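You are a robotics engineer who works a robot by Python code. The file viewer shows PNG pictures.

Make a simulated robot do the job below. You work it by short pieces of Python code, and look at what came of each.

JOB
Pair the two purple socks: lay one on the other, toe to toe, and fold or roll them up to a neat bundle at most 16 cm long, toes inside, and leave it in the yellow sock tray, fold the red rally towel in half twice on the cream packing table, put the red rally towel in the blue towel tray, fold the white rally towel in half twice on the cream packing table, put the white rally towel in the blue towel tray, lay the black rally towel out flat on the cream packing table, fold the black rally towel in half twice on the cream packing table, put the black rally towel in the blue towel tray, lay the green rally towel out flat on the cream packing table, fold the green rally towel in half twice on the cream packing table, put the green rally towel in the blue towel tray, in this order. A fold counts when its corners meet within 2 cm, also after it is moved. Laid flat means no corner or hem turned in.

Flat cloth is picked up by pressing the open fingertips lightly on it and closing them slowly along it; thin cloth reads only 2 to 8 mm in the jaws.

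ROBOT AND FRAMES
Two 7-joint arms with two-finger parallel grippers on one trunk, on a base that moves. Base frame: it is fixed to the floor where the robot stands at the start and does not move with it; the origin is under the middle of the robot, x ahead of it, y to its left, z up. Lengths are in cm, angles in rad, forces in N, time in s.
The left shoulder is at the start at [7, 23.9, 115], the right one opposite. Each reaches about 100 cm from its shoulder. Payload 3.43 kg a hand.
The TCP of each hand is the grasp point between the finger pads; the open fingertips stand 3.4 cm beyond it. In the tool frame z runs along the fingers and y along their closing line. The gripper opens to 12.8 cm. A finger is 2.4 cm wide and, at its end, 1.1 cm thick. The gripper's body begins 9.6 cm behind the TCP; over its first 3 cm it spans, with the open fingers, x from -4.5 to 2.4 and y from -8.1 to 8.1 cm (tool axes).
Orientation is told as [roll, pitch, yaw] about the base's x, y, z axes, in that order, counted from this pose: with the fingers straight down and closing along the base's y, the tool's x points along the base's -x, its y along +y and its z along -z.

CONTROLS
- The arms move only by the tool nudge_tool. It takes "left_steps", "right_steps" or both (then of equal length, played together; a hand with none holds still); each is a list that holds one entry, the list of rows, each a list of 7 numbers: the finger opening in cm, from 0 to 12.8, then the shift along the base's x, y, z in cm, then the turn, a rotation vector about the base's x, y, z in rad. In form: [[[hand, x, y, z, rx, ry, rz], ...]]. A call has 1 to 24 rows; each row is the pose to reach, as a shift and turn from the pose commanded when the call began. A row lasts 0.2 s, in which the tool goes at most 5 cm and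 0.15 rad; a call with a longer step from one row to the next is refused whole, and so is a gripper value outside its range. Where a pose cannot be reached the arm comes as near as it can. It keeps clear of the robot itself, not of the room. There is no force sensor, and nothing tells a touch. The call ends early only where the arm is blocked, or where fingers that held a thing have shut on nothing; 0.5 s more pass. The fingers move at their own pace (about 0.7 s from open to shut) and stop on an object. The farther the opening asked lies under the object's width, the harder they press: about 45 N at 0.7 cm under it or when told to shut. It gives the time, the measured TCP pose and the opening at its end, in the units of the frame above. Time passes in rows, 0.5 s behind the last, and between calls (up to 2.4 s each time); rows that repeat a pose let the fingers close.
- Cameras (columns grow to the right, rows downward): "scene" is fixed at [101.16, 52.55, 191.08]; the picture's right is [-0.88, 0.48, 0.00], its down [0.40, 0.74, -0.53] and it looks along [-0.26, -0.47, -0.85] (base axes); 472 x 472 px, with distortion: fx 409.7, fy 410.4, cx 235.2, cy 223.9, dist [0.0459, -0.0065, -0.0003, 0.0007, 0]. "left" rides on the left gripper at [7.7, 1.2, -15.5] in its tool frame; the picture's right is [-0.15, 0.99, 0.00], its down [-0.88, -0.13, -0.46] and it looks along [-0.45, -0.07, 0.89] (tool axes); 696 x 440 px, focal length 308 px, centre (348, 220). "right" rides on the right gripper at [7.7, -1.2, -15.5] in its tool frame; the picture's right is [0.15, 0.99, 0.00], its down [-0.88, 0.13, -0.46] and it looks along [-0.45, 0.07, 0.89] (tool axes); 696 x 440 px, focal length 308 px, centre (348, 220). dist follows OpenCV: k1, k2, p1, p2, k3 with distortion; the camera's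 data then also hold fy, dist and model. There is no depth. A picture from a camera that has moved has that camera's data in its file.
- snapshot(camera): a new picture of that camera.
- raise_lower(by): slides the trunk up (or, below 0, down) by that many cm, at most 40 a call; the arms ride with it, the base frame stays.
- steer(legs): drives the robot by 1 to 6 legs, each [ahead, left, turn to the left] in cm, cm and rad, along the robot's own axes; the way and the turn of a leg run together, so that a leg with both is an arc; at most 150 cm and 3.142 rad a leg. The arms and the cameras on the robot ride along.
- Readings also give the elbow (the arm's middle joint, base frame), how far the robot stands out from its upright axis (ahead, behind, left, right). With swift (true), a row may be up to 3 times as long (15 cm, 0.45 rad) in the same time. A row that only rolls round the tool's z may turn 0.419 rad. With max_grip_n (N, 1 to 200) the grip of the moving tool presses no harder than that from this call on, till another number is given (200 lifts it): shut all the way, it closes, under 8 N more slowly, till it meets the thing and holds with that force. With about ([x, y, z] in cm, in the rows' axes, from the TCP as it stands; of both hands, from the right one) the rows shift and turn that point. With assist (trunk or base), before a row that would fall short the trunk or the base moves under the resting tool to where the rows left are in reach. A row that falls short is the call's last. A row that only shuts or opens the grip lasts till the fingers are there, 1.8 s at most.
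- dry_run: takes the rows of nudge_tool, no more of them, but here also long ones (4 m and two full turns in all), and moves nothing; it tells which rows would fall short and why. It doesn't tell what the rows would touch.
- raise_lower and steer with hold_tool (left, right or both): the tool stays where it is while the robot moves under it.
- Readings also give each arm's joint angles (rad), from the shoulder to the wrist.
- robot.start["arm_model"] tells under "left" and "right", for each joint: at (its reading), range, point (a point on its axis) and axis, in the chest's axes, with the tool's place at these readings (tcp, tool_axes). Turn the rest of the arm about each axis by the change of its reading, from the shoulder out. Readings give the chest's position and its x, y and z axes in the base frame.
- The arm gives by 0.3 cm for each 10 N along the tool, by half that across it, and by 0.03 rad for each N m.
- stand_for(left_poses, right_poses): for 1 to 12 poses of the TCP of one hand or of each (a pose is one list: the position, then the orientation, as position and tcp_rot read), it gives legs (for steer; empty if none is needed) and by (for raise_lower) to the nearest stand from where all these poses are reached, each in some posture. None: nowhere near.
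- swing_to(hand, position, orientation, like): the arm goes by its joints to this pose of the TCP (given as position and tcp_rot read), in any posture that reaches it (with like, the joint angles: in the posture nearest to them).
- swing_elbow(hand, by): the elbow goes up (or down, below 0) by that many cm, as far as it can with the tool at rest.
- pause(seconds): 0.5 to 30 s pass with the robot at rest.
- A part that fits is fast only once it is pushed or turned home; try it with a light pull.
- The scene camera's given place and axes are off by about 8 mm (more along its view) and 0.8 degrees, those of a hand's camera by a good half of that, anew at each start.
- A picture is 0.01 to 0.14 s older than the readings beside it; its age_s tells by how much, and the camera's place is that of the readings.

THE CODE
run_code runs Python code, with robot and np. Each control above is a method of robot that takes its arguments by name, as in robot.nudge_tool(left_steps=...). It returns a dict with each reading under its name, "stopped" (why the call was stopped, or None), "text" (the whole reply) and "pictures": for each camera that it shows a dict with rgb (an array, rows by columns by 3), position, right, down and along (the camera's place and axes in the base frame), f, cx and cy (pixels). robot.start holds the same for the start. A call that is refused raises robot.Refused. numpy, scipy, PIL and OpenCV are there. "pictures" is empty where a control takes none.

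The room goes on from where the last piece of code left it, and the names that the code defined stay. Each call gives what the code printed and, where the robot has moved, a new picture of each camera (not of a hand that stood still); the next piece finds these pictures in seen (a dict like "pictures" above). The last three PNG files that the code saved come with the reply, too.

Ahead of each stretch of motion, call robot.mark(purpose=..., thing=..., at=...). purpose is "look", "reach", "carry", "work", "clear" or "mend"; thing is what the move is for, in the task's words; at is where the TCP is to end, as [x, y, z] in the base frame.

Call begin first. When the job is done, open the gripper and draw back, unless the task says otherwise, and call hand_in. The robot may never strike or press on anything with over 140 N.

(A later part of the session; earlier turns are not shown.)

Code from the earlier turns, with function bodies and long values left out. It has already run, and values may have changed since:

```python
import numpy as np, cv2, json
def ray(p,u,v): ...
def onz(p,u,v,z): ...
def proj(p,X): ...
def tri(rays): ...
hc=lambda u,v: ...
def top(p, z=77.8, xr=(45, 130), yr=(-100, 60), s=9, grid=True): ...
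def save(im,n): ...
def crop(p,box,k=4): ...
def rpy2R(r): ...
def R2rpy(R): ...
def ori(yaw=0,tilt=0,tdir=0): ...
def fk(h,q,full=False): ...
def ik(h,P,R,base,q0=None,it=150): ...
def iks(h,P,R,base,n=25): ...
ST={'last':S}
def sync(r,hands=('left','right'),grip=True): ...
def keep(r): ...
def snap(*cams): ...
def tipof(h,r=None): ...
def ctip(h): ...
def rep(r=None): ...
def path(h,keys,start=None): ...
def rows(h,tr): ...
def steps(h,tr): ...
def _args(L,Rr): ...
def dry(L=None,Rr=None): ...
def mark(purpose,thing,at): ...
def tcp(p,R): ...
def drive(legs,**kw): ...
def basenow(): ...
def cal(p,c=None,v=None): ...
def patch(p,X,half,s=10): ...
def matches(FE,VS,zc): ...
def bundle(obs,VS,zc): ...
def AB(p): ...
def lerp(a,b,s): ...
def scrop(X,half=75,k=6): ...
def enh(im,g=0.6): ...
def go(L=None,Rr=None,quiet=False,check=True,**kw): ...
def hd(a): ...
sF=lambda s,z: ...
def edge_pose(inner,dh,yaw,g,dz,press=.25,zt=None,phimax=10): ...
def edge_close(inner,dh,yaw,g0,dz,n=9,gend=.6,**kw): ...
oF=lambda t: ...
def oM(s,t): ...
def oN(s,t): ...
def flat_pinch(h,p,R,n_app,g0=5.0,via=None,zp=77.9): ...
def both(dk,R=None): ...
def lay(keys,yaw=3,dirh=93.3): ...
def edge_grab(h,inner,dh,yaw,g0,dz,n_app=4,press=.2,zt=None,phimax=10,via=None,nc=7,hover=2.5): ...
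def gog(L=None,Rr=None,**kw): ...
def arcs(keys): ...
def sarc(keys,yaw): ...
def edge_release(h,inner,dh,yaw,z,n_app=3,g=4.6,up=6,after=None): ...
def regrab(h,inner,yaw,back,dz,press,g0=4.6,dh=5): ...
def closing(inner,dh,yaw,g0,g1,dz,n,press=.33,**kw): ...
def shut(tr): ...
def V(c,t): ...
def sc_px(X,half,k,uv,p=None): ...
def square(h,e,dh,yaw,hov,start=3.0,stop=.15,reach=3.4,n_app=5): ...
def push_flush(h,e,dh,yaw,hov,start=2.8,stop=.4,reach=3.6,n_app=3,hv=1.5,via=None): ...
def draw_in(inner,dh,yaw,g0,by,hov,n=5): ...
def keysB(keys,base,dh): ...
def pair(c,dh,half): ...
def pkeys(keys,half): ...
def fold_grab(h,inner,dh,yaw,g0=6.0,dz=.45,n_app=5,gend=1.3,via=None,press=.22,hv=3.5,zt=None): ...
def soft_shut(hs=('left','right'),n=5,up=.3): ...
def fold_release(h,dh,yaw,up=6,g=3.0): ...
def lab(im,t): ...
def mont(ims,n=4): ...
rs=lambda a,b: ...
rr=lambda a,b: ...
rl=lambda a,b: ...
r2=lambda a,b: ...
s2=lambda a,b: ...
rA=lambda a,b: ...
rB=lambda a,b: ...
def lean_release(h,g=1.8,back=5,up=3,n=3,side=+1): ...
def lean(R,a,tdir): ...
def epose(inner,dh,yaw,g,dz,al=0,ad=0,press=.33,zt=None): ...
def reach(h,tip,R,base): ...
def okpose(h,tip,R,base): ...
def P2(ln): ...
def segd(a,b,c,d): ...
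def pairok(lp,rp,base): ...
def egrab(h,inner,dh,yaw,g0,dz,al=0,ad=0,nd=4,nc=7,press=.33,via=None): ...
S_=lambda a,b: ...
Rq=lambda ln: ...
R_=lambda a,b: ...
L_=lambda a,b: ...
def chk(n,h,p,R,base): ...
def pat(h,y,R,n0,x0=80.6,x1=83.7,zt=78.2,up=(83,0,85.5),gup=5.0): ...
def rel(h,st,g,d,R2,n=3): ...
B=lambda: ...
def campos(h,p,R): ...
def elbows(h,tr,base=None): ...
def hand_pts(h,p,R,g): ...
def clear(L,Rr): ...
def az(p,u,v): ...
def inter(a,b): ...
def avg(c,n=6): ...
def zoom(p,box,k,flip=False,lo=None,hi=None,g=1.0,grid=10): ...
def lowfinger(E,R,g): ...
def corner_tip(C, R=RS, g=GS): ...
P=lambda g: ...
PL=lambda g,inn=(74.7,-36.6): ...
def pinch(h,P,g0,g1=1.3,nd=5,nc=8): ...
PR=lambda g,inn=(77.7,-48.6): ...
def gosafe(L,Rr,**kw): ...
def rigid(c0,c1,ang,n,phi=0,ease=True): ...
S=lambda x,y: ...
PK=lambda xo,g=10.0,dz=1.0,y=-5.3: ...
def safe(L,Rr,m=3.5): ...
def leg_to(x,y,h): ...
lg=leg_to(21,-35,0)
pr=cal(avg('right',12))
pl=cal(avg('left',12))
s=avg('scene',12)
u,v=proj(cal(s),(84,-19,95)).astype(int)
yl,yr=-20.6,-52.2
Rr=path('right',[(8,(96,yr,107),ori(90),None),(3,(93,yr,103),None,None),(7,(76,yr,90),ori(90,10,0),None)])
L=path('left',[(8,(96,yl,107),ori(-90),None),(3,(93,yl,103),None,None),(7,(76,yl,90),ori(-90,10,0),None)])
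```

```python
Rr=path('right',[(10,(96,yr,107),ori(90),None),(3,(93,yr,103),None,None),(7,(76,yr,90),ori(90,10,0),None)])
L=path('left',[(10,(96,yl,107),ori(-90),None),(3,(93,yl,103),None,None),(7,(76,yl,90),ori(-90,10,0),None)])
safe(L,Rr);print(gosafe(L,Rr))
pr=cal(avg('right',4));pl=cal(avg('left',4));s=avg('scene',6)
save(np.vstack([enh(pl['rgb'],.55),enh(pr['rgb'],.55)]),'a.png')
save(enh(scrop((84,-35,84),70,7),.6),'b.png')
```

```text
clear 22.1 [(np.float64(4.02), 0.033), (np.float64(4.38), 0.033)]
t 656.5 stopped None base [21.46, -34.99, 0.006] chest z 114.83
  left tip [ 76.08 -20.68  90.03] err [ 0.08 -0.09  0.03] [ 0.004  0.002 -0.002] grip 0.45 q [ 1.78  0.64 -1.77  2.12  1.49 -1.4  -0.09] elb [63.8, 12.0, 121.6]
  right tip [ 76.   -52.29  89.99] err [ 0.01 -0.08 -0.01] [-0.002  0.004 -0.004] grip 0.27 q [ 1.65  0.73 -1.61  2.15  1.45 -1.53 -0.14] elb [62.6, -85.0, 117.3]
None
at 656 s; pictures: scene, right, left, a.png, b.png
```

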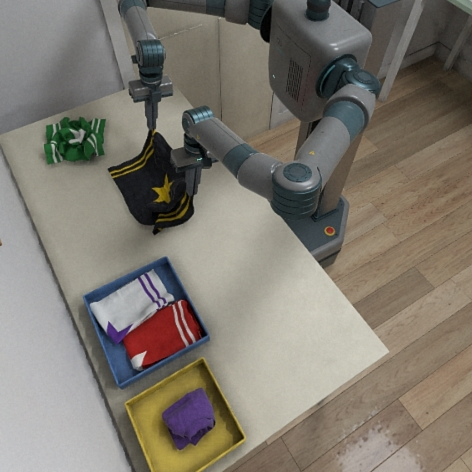

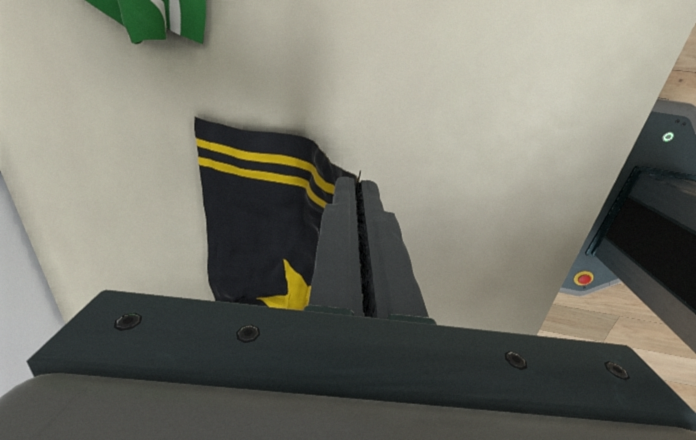

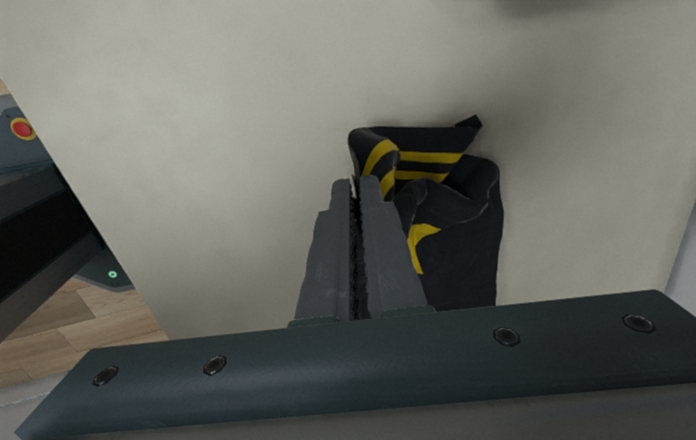

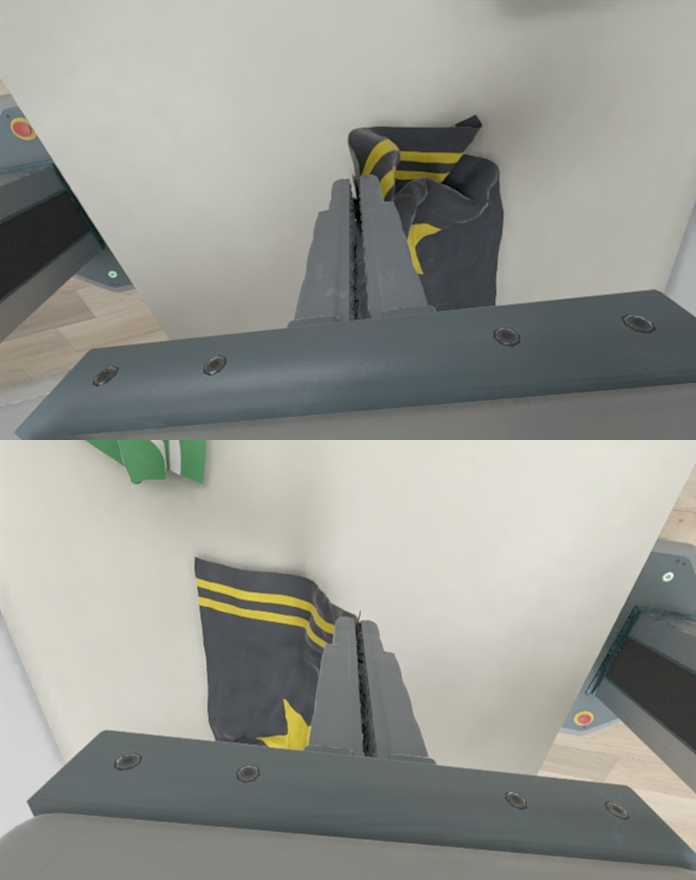

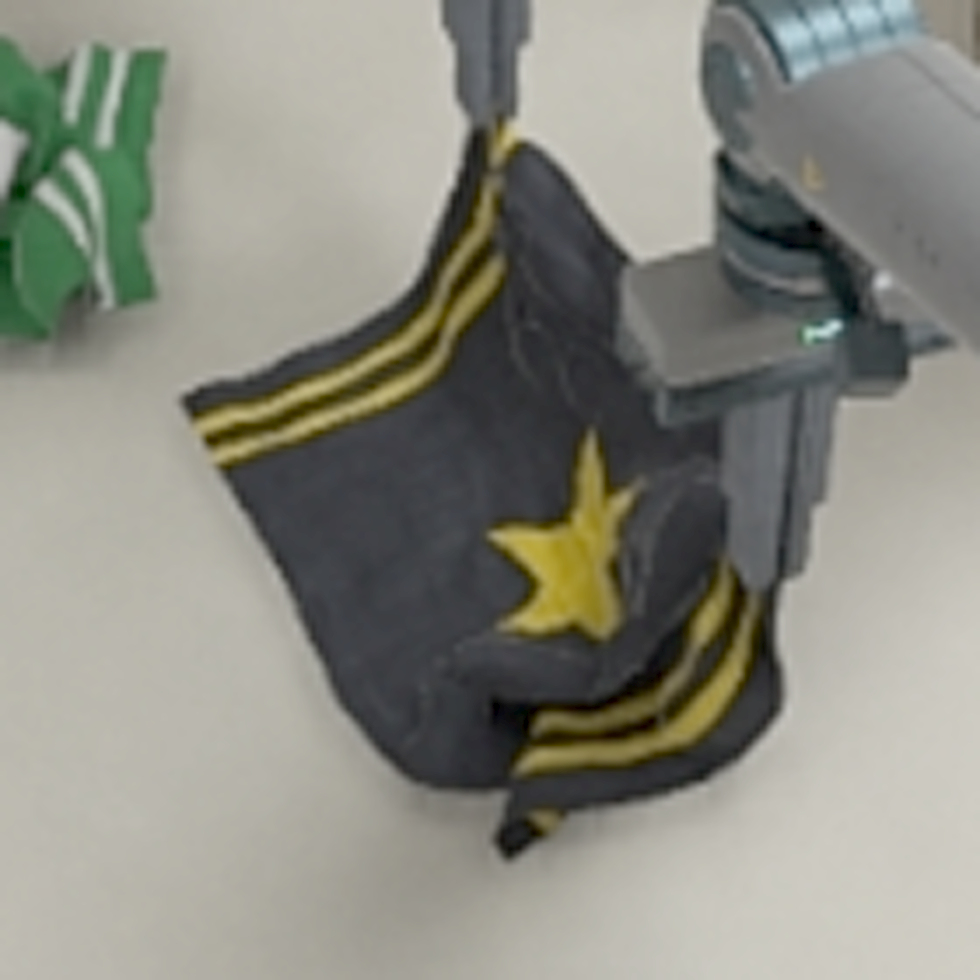

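```python
mark('work','black rally towel',(69,-52,85))
Rr=path('right',[(5,(69,yr,81.5),ori(90,5,0),None)])
L=path('left',[(5,(69,yl+1,81.5),ori(-90,5,0),None)])
safe(L,Rr);print(gosafe(L,Rr,quiet=True))
mark('work','black rally towel',(69,-15,85))
L=path('left',[(7,(69,-15.2,81.5),None,None)])
print(gosafe(L,None,max_grip_n=5))
pr=cal(avg('right',4));pl=cal(avg('left',4));s=avg('scene',6)
save(np.vstack([enh(pl['rgb'],.55),enh(pr['rgb'],.55)]),'a.png')
save(enh(scrop((80,-33,80),70,7),.6),'b.png')
```

```text
clear 22.8 [(np.float64(2.17), 0.017), (np.float64(2.16), 0.017)]
None
t 659.9 stopped None base [21.46, -34.99, 0.006] chest z 114.58
  left tip [ 69.01 -15.29  81.55] err [ 0.01 -0.07  0.05] [-0.005  0.     0.004] grip 0.39 q [ 1.65  0.79 -1.86  2.28  1.36 -1.34 -0.05] elb [60.5, 17.2, 116.2]
  right tip [ 68.9  -52.22  81.5 ] err [-0.09 -0.01  0.  ] [-0.002  0.001 -0.002] grip 0.27 q [ 1.52  0.75 -1.71  2.28  1.34 -1.46 -0.01] elb [62.3, -85.5, 112.7]
None
at 660 s; pictures: scene, right, left, a.png, b.png
```

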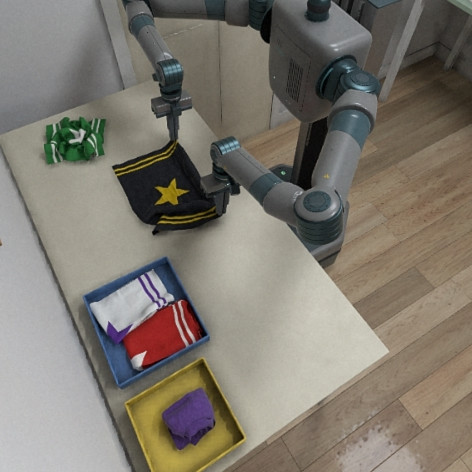

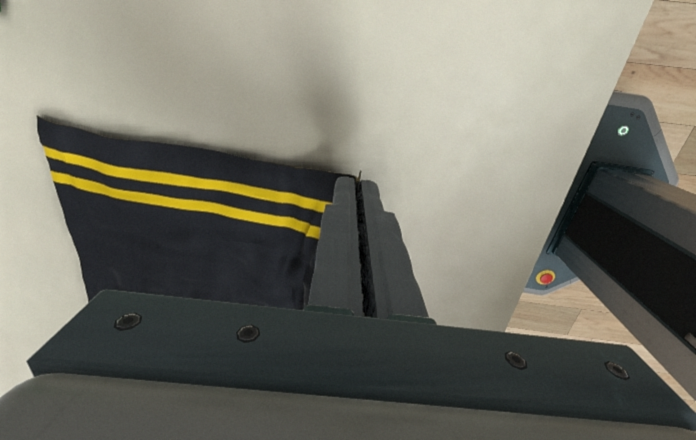

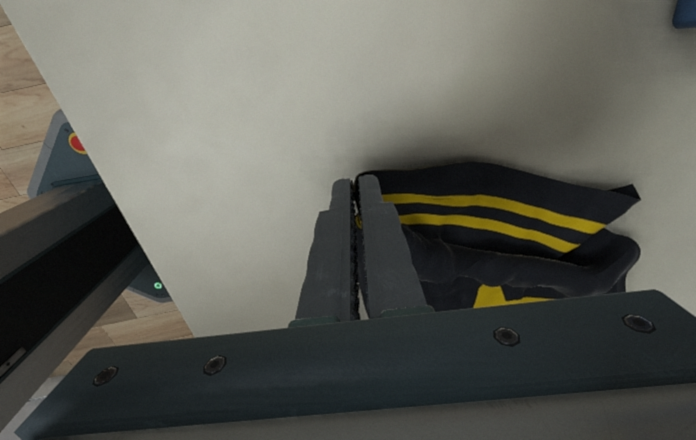

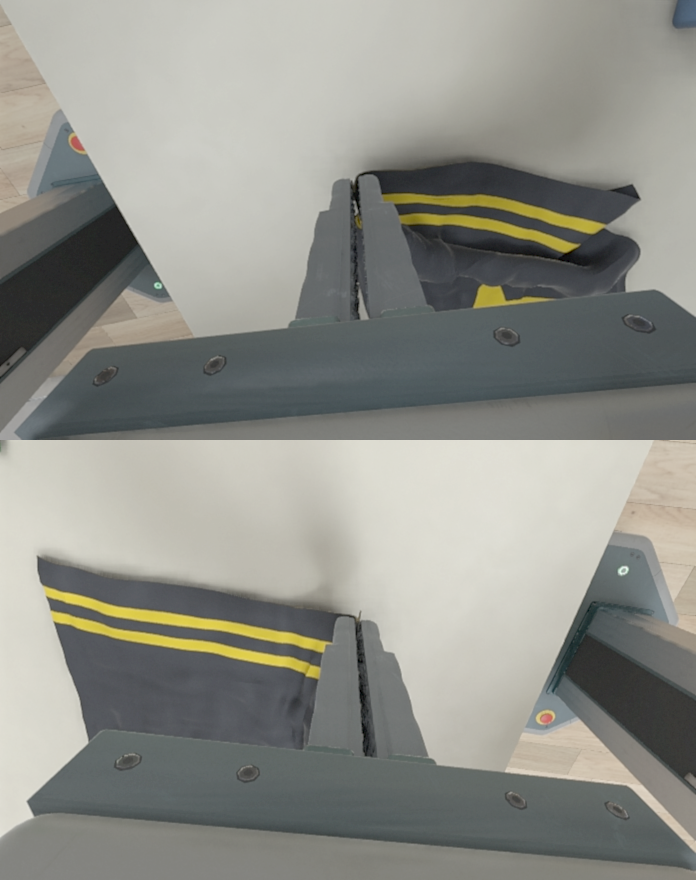

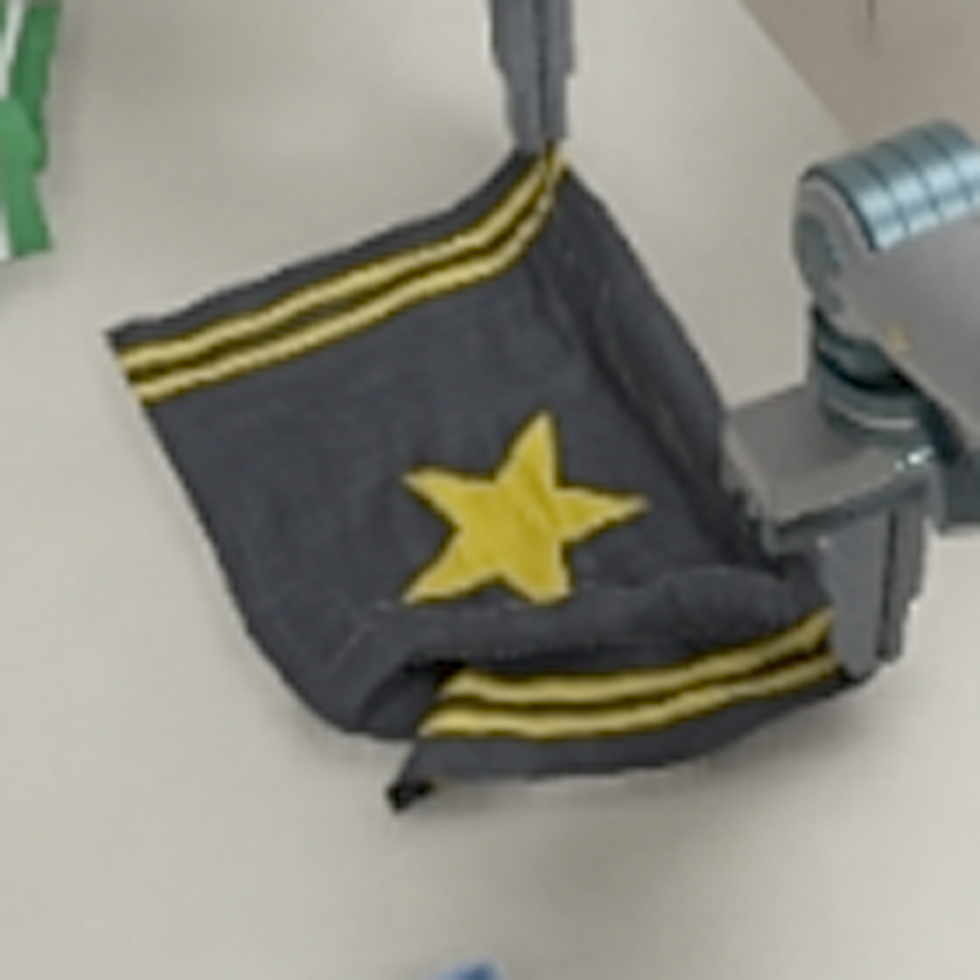

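```python
mark('work','black rally towel',(95,-52.5,111))
yl,yr=-14.5,-52.5
Rr=path('right',[(1,None,None,None),(6,(80,yr,97),ori(90),None),(6,(95,yr,107.5),None,None)])
L=path('left',[(1,None,None,None),(6,(80,yl-.3,97),ori(-90),None),(6,(95,yl,107.5),None,None)])
safe(L,Rr);print(gosafe(L,Rr,max_grip_n=20))
pr=cal(avg('right',4));pl=cal(avg('left',4));s=avg('scene',6)
save(np.hstack([zoom(pl,(290,85,440,325),4,lo=0,hi=120,g=.6),zoom(pr,(270,85,420,325),4,lo=0,hi=120,g=.6)]),'a.png')
save(enh(scrop((95,-25,92),70,7),.6),'b.png')
```

```text
clear 28.0 [(np.float64(4.2), 0.015), (np.float64(4.2), 0.015)]
t 663.1 stopped None base [21.46, -34.99, 0.006] chest z 114.71
  left tip [ 95.05 -14.75 107.71] err [ 0.05 -0.22  0.21] [-0.009  0.    -0.002] grip 0.33 q [ 1.92  0.41 -1.68  1.07  1.84 -1.74 -0.91] elb [66.4, 3.3, 128.4]
  right tip [ 94.91 -52.36 107.64] err [-0.08  0.12  0.14] [0.007 0.002 0.   ] grip 0.27 q [ 1.86  0.39 -1.55  1.09  1.75 -1.8  -0.84] elb [67.8, -71.9, 126.5]
None
at 667 s; pictures: scene, right, left, a.png, b.png
```

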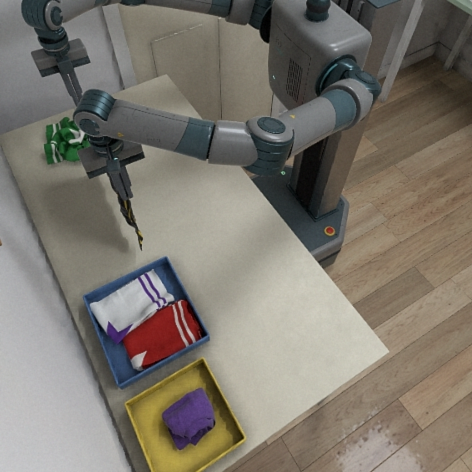

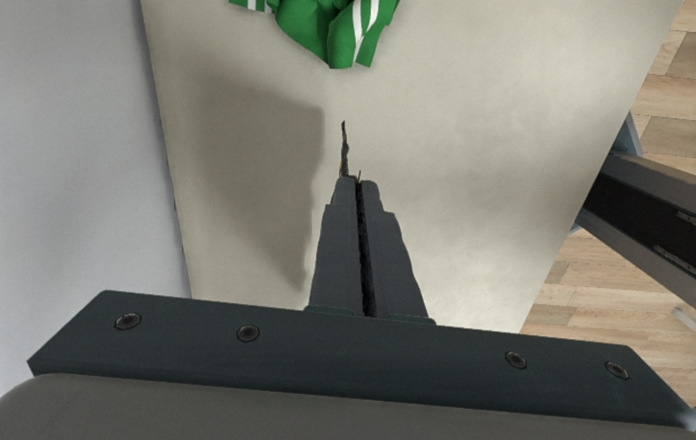

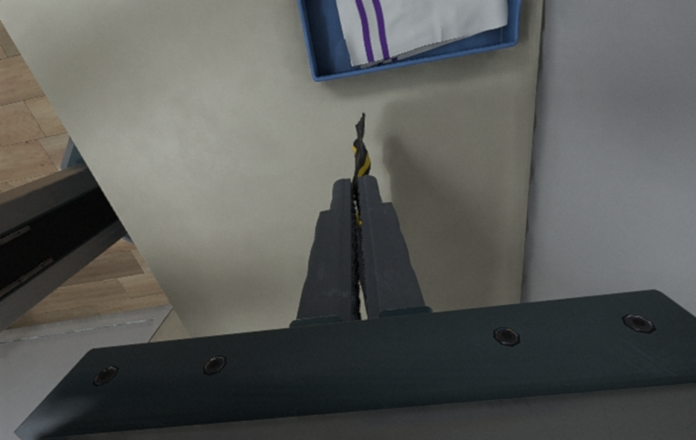

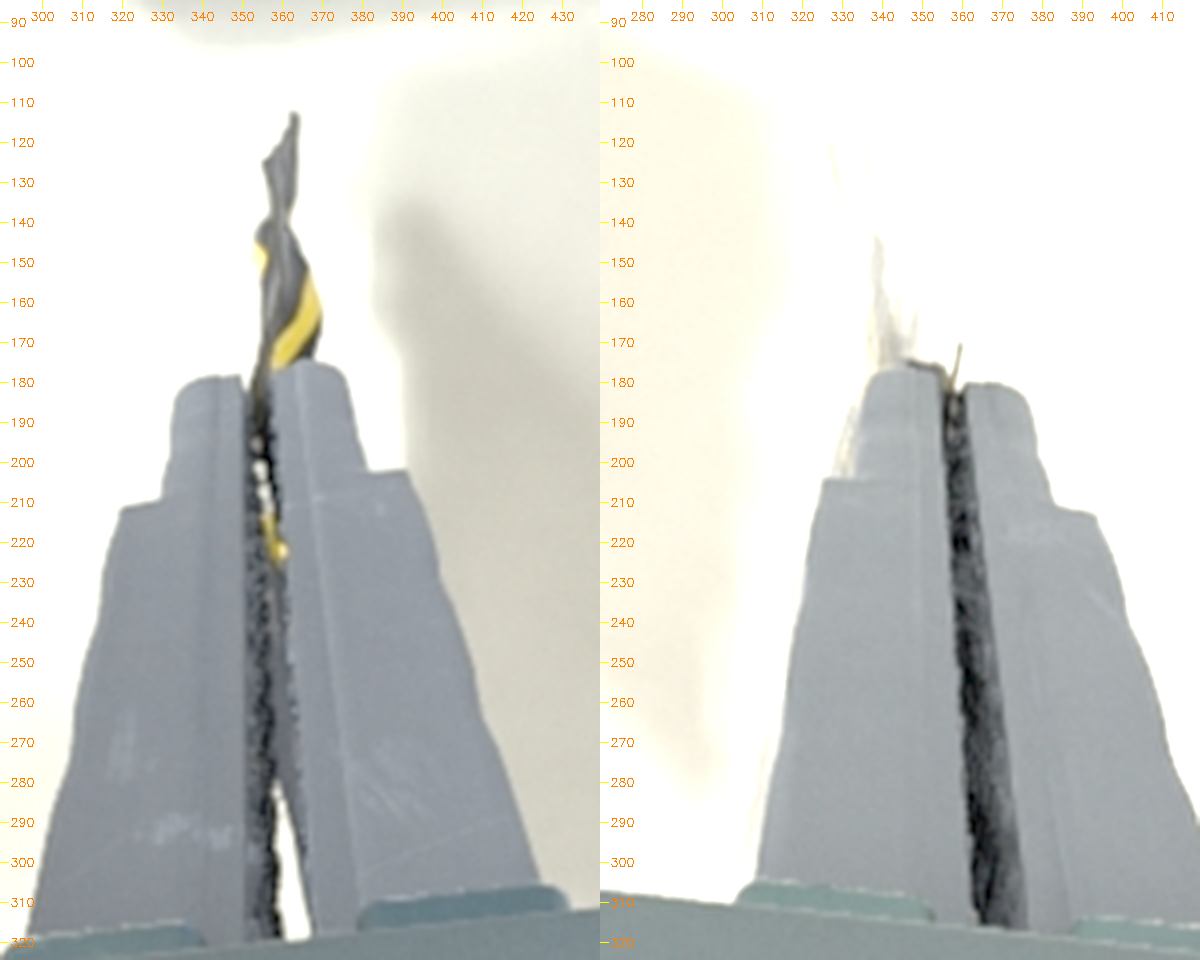

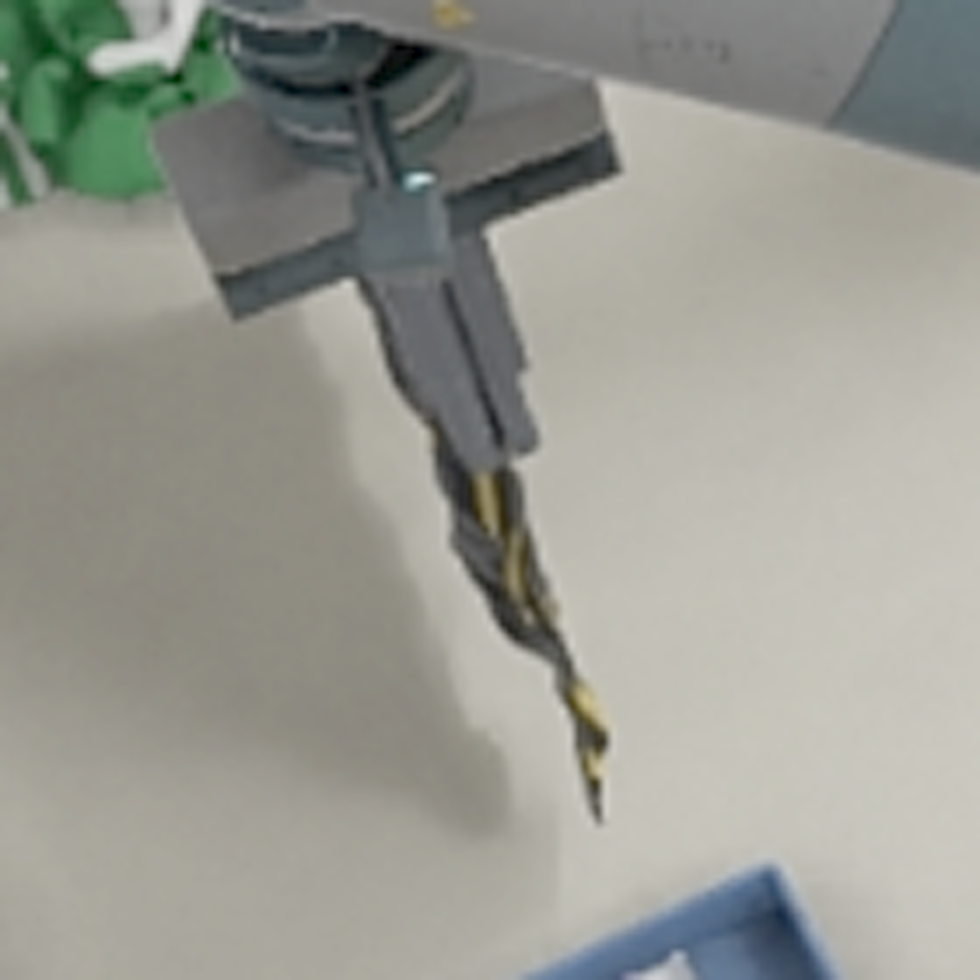

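```python
mark('work','black rally towel',(63,-52.5,82))
yl,yr=-14.8,-52.5
K=[(3,92,103.3,0),(7,77,91,0),(5,67,81.8,-4),(4,63.2,78.55,-8)]
Rr=path('right',[(n,(x,yr,z),ori(90,a,0),None) for n,x,z,a in K])
L=path('left',[(n,(x,yl,z),ori(-90,a,0),None) for n,x,z,a in K])
print(elbows('right',Rr)[::4]);safe(L,Rr);print(gosafe(L,Rr))
pr=cal(avg('right',3));pl=cal(avg('left',3));s=avg('scene',6)
save(np.vstack([enh(pl['rgb'],.55),enh(pr['rgb'],.55)]),'a.png')
save(enh(top(cal(s),78.2,xr=(52,100),yr=(-62,-5),s=16),.6),'b.png')
```

```text
[(-72, 126, 0.0), (-78, 122, 0.0), (-83, 119, 0.0), (-85, 115, 0.0), (-86, 111, 0.0)]
clear 28.7 [(np.float64(3.03), 0.017), (np.float64(3.03), 0.017)]
t 671.0 stopped None base [21.46, -34.99, 0.006] chest z 115.05
  left tip [ 63.4  -14.96  78.72] err [ 0.2  -0.16  0.17] [ 0.  0. -0.] grip 0.33 q [ 1.59  0.78 -1.9   2.25  1.52 -1.34 -0.12] elb [60.7, 17.1, 114.6]
  right tip [ 63.32 -52.47  78.72] err [0.12 0.02 0.17] [ 0.002 -0.002 -0.002] grip 0.27 q [ 1.45  0.75 -1.73  2.25  1.49 -1.45 -0.06] elb [61.9, -85.7, 110.6]
None
at 671 s; pictures: scene, right, left, a.png, b.png
```

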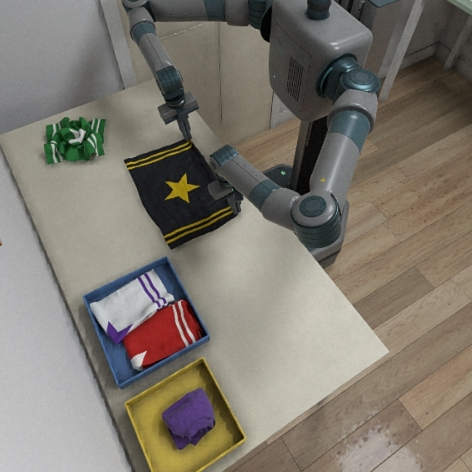

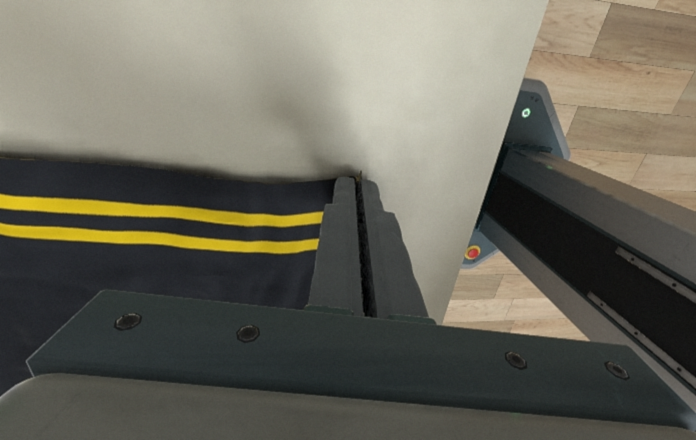

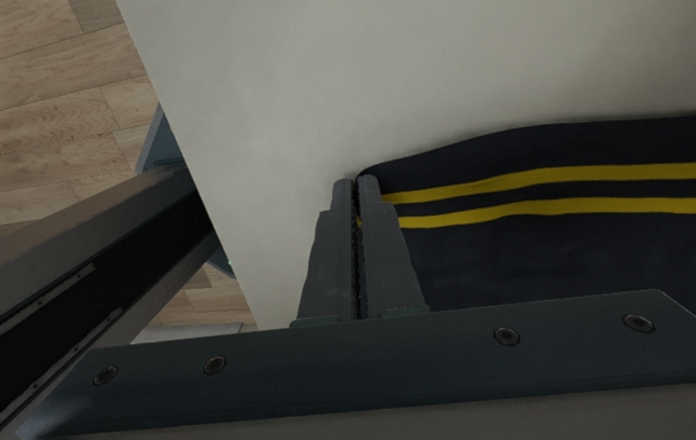

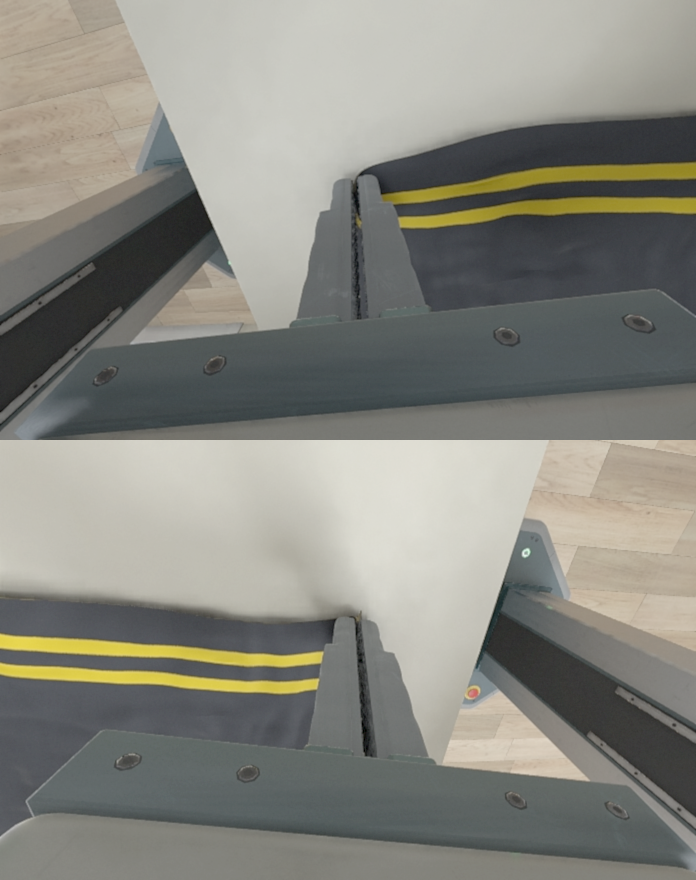

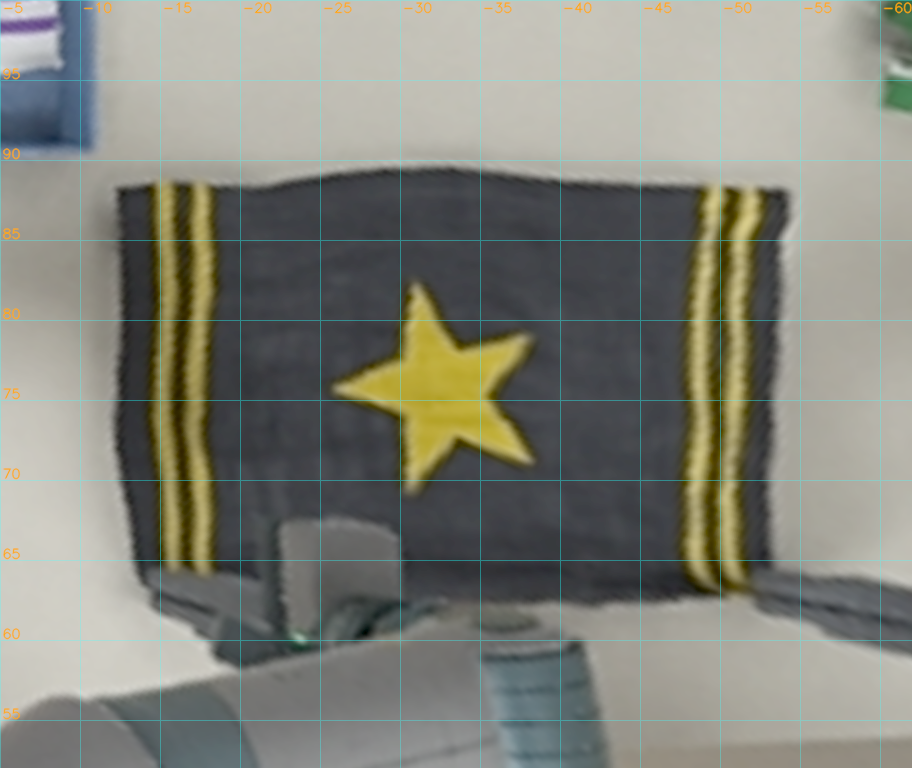

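```python
mark('clear','black rally towel',(62,-52,89))
def rel2(h,yaw,y):
    p=ctip(h)
    return path(h,[(4,p+[-2.25,0,.25],None,4.8),(4,(61.5,y,85.5),ori(yaw,2,0),5.2)])
L=rel2('left',-90,-15.2);Rr=rel2('right',90,-51.5)
safe(L,Rr);print(gosafe(L,Rr))
pr=cal(avg('right',4));pl=cal(avg('left',4));s=avg('scene',6)
save(np.hstack([enh(top(pl,78.2,xr=(56,92),yr=(-24,-8),s=28),.55),enh(top(pr,78.2,xr=(56,92),yr=(-58,-42),s=28),.55)]),'a.png')
save(enh(top(cal(s),78.2,xr=(52,100),yr=(-62,-5),s=16),.6),'b.png')
u,v=proj(pl,(62,-15,78.3)).astype(int);u2,v2=proj(pr,(62,-52,78.3)).astype(int)
save(np.hstack([zoom(pl,(u-50,v-50,u+70,v+70),6,g=.6),zoom(pr,(u2-70,v2-50,u2+50,v2+70),6,g=.6)]),'c.png')
```

```text
clear 27.3 [(np.float64(2.43), 0.044), (np.float64(2.45), 0.044)]
t 674.0 stopped None base [21.46, -34.99, 0.006] chest z 114.7
  left tip [ 61.58 -15.3   85.46] err [ 0.09 -0.09 -0.04] [-0.002  0.002  0.002] grip 5.07 q [ 1.73  0.81 -1.84  2.48  1.48 -1.39  0.09] elb [59.6, 18.0, 118.8]
  right tip [ 61.45 -51.57  85.45] err [-0.06 -0.07 -0.05] [-0.    -0.002 -0.004] grip 5.22 q [ 1.57  0.74 -1.65  2.48  1.47 -1.53  0.18] elb [62.5, -85.3, 114.5]
None
at 674 s; pictures: scene, right, left, a.png, b.png, c.png
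```

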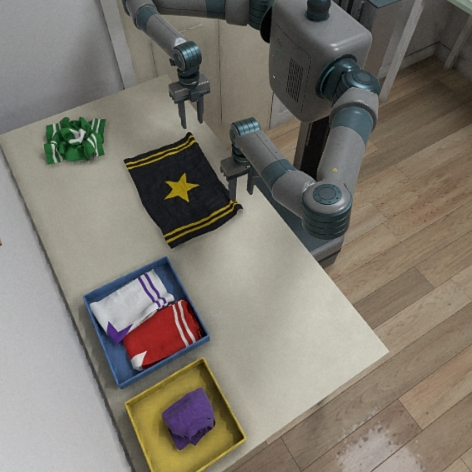

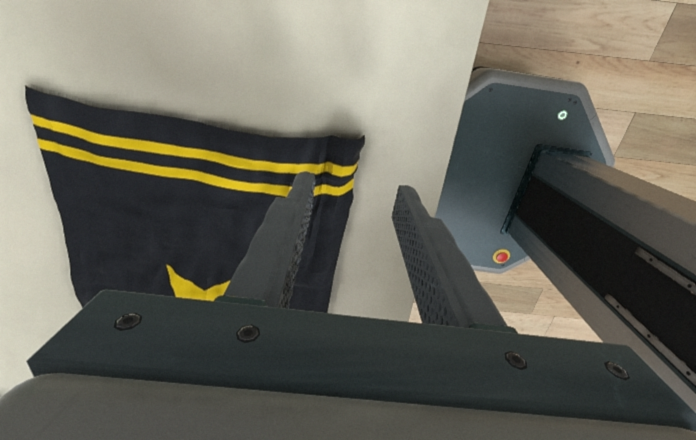

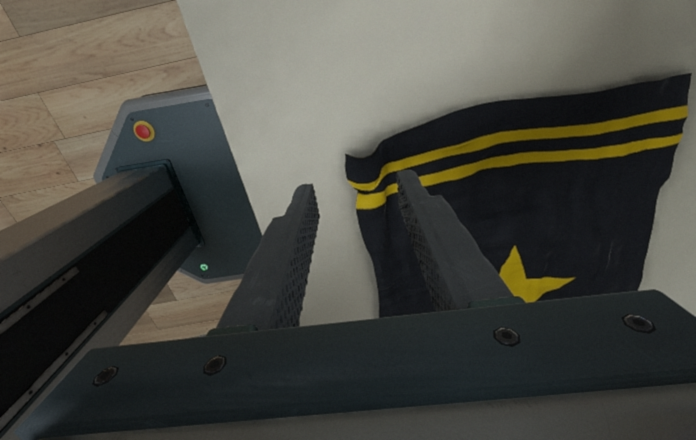

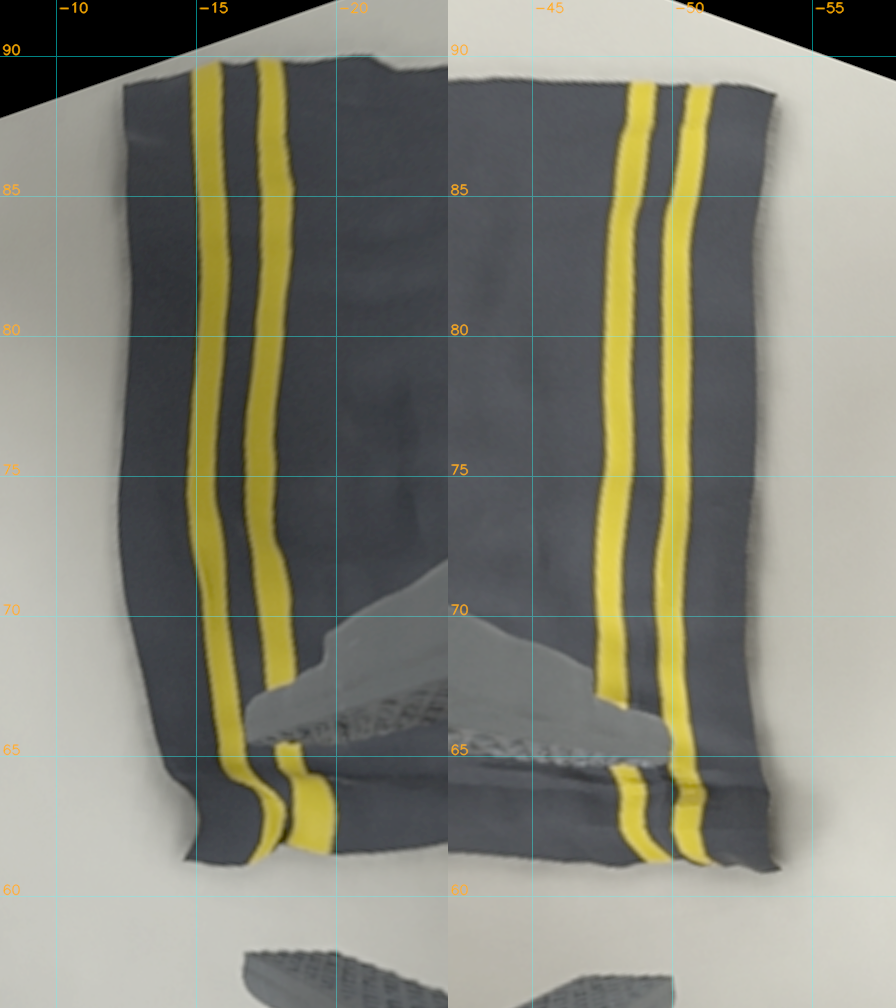

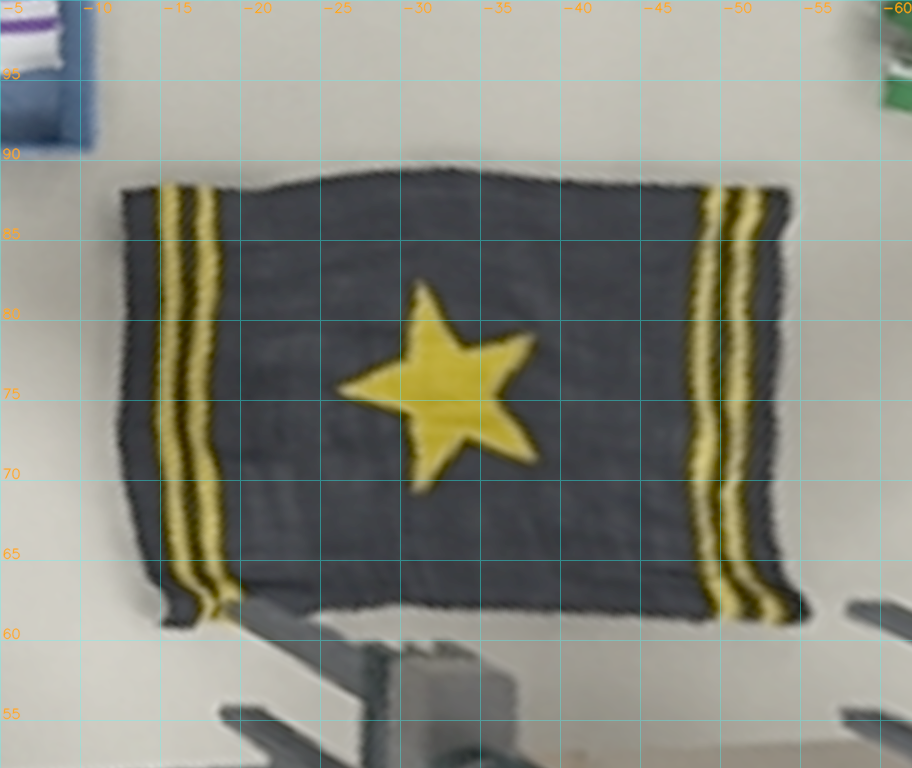

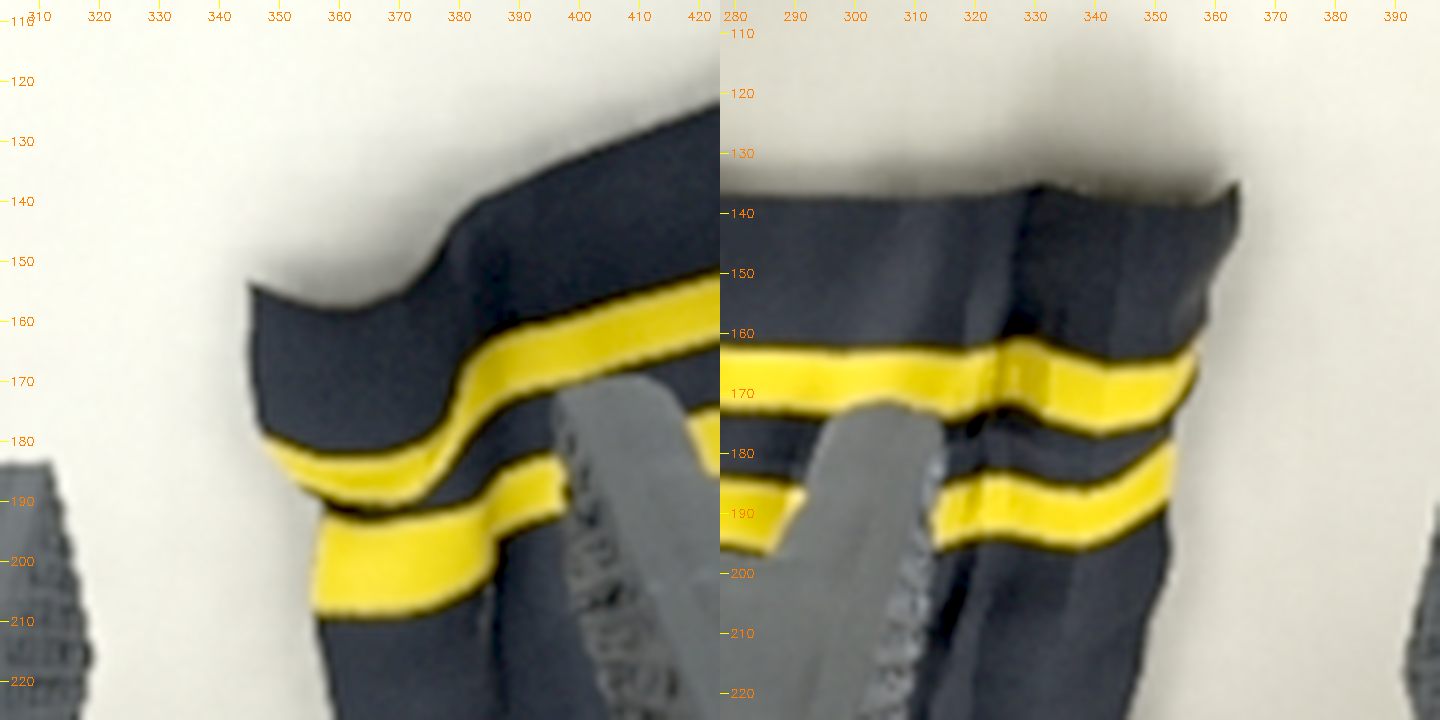

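```python
mark('work','black rally towel',(62.3,-52.8,81.4))
RL,RR=ori(-90),ori(90)
L=path('left',[(4,(63.4,-15.6,80.6),RL,0.6),(2,(62.9,-15.4,78.3),None,None),(1,(62.8,-15.3,77.95),None,None),(4,(62.2,-13.7,77.95),None,None),(1,(62.2,-13.7,78.6),None,None),(3,(62.5,-14.5,84.5),None,5.0)])
Rr=path('right',[(4,(63.6,-52.0,80.6),RR,0.6),(2,(62.7,-52.4,78.3),None,None),(1,(62.5,-52.5,77.95),None,None),(4,(62.0,-52.7,77.95),None,None),(1,(62.0,-52.7,78.6),None,None),(3,(62.5,-51.8,84.5),None,5.0)])
safe(L,Rr);print(gosafe(L,Rr))
pr=cal(avg('right',4));pl=cal(avg('left',4));s=avg('scene',6)
save(np.hstack([enh(top(pl,78.2,xr=(56,92),yr=(-24,-8),s=28),.55),enh(top(pr,78.2,xr=(56,92),yr=(-58,-42),s=28),.55)]),'a.png')
save(enh(top(cal(s),78.2,xr=(52,100),yr=(-62,-5),s=16),.6),'b.png')
```

```text
clear 27.2 [(np.float64(2.68), 0.009), (np.float64(2.7), 0.009)]
t 677.6 stopped None base [21.46, -34.99, 0.006] chest z 114.69
  left tip [ 62.51 -14.59  84.5 ] err [ 0.01 -0.08  0.  ] [-0.003  0.    -0.002] grip 5.04 q [ 1.71  0.83 -1.85  2.42  1.5  -1.38  0.01] elb [59.1, 18.5, 118.2]
  right tip [ 62.49 -51.85  84.52] err [-0.01 -0.06  0.02] [0.003 0.    0.   ] grip 5.01 q [ 1.57  0.75 -1.68  2.41  1.49 -1.5   0.1 ] elb [62.2, -85.7, 114.3]
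None
at 678 s; pictures: scene, right, left, a.png, b.png
```

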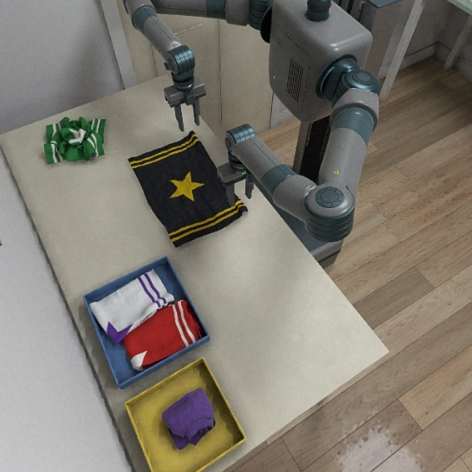

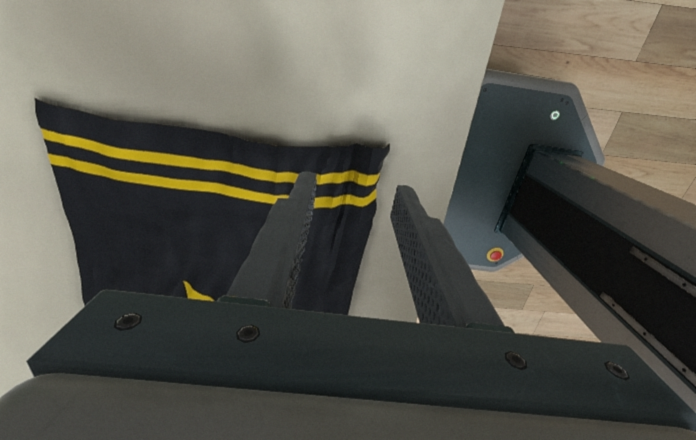

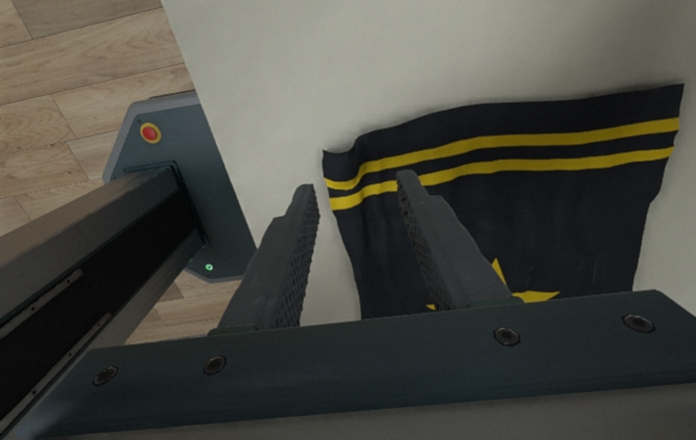

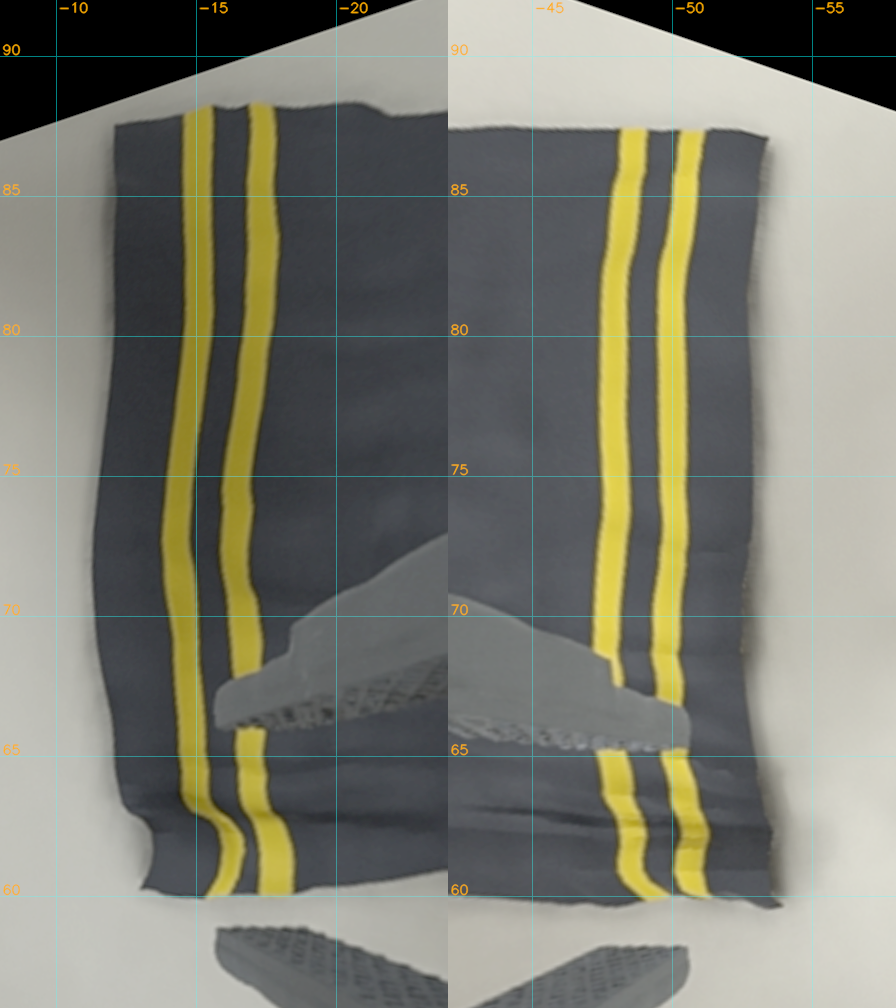

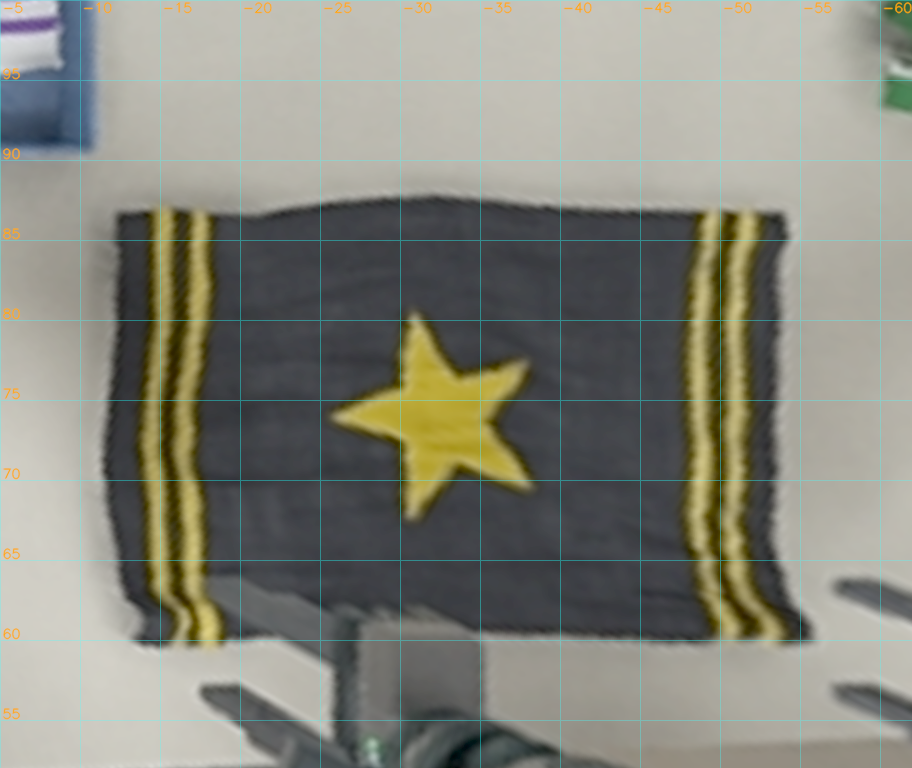

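```python
s=cal(avg('scene',16))
u,v=proj(s,(61,-54,78.5)).astype(int);u2,v2=proj(s,(61,-13,78.5)).astype(int)
save(np.hstack([zoom(s,(u-18,v-15,u+12,v+15),20,g=.7,grid=5),zoom(s,(u2-18,v2-15,u2+12,v2+15),20,g=.7,grid=5)]),'a.png')
save(np.hstack([zoom(pl,(300,120,400,220),7,g=.6),zoom(pr,(310,120,410,220),7,g=.6)]),'c.png')
```

```text
at 678 s; pictures: a.png, c.png
```

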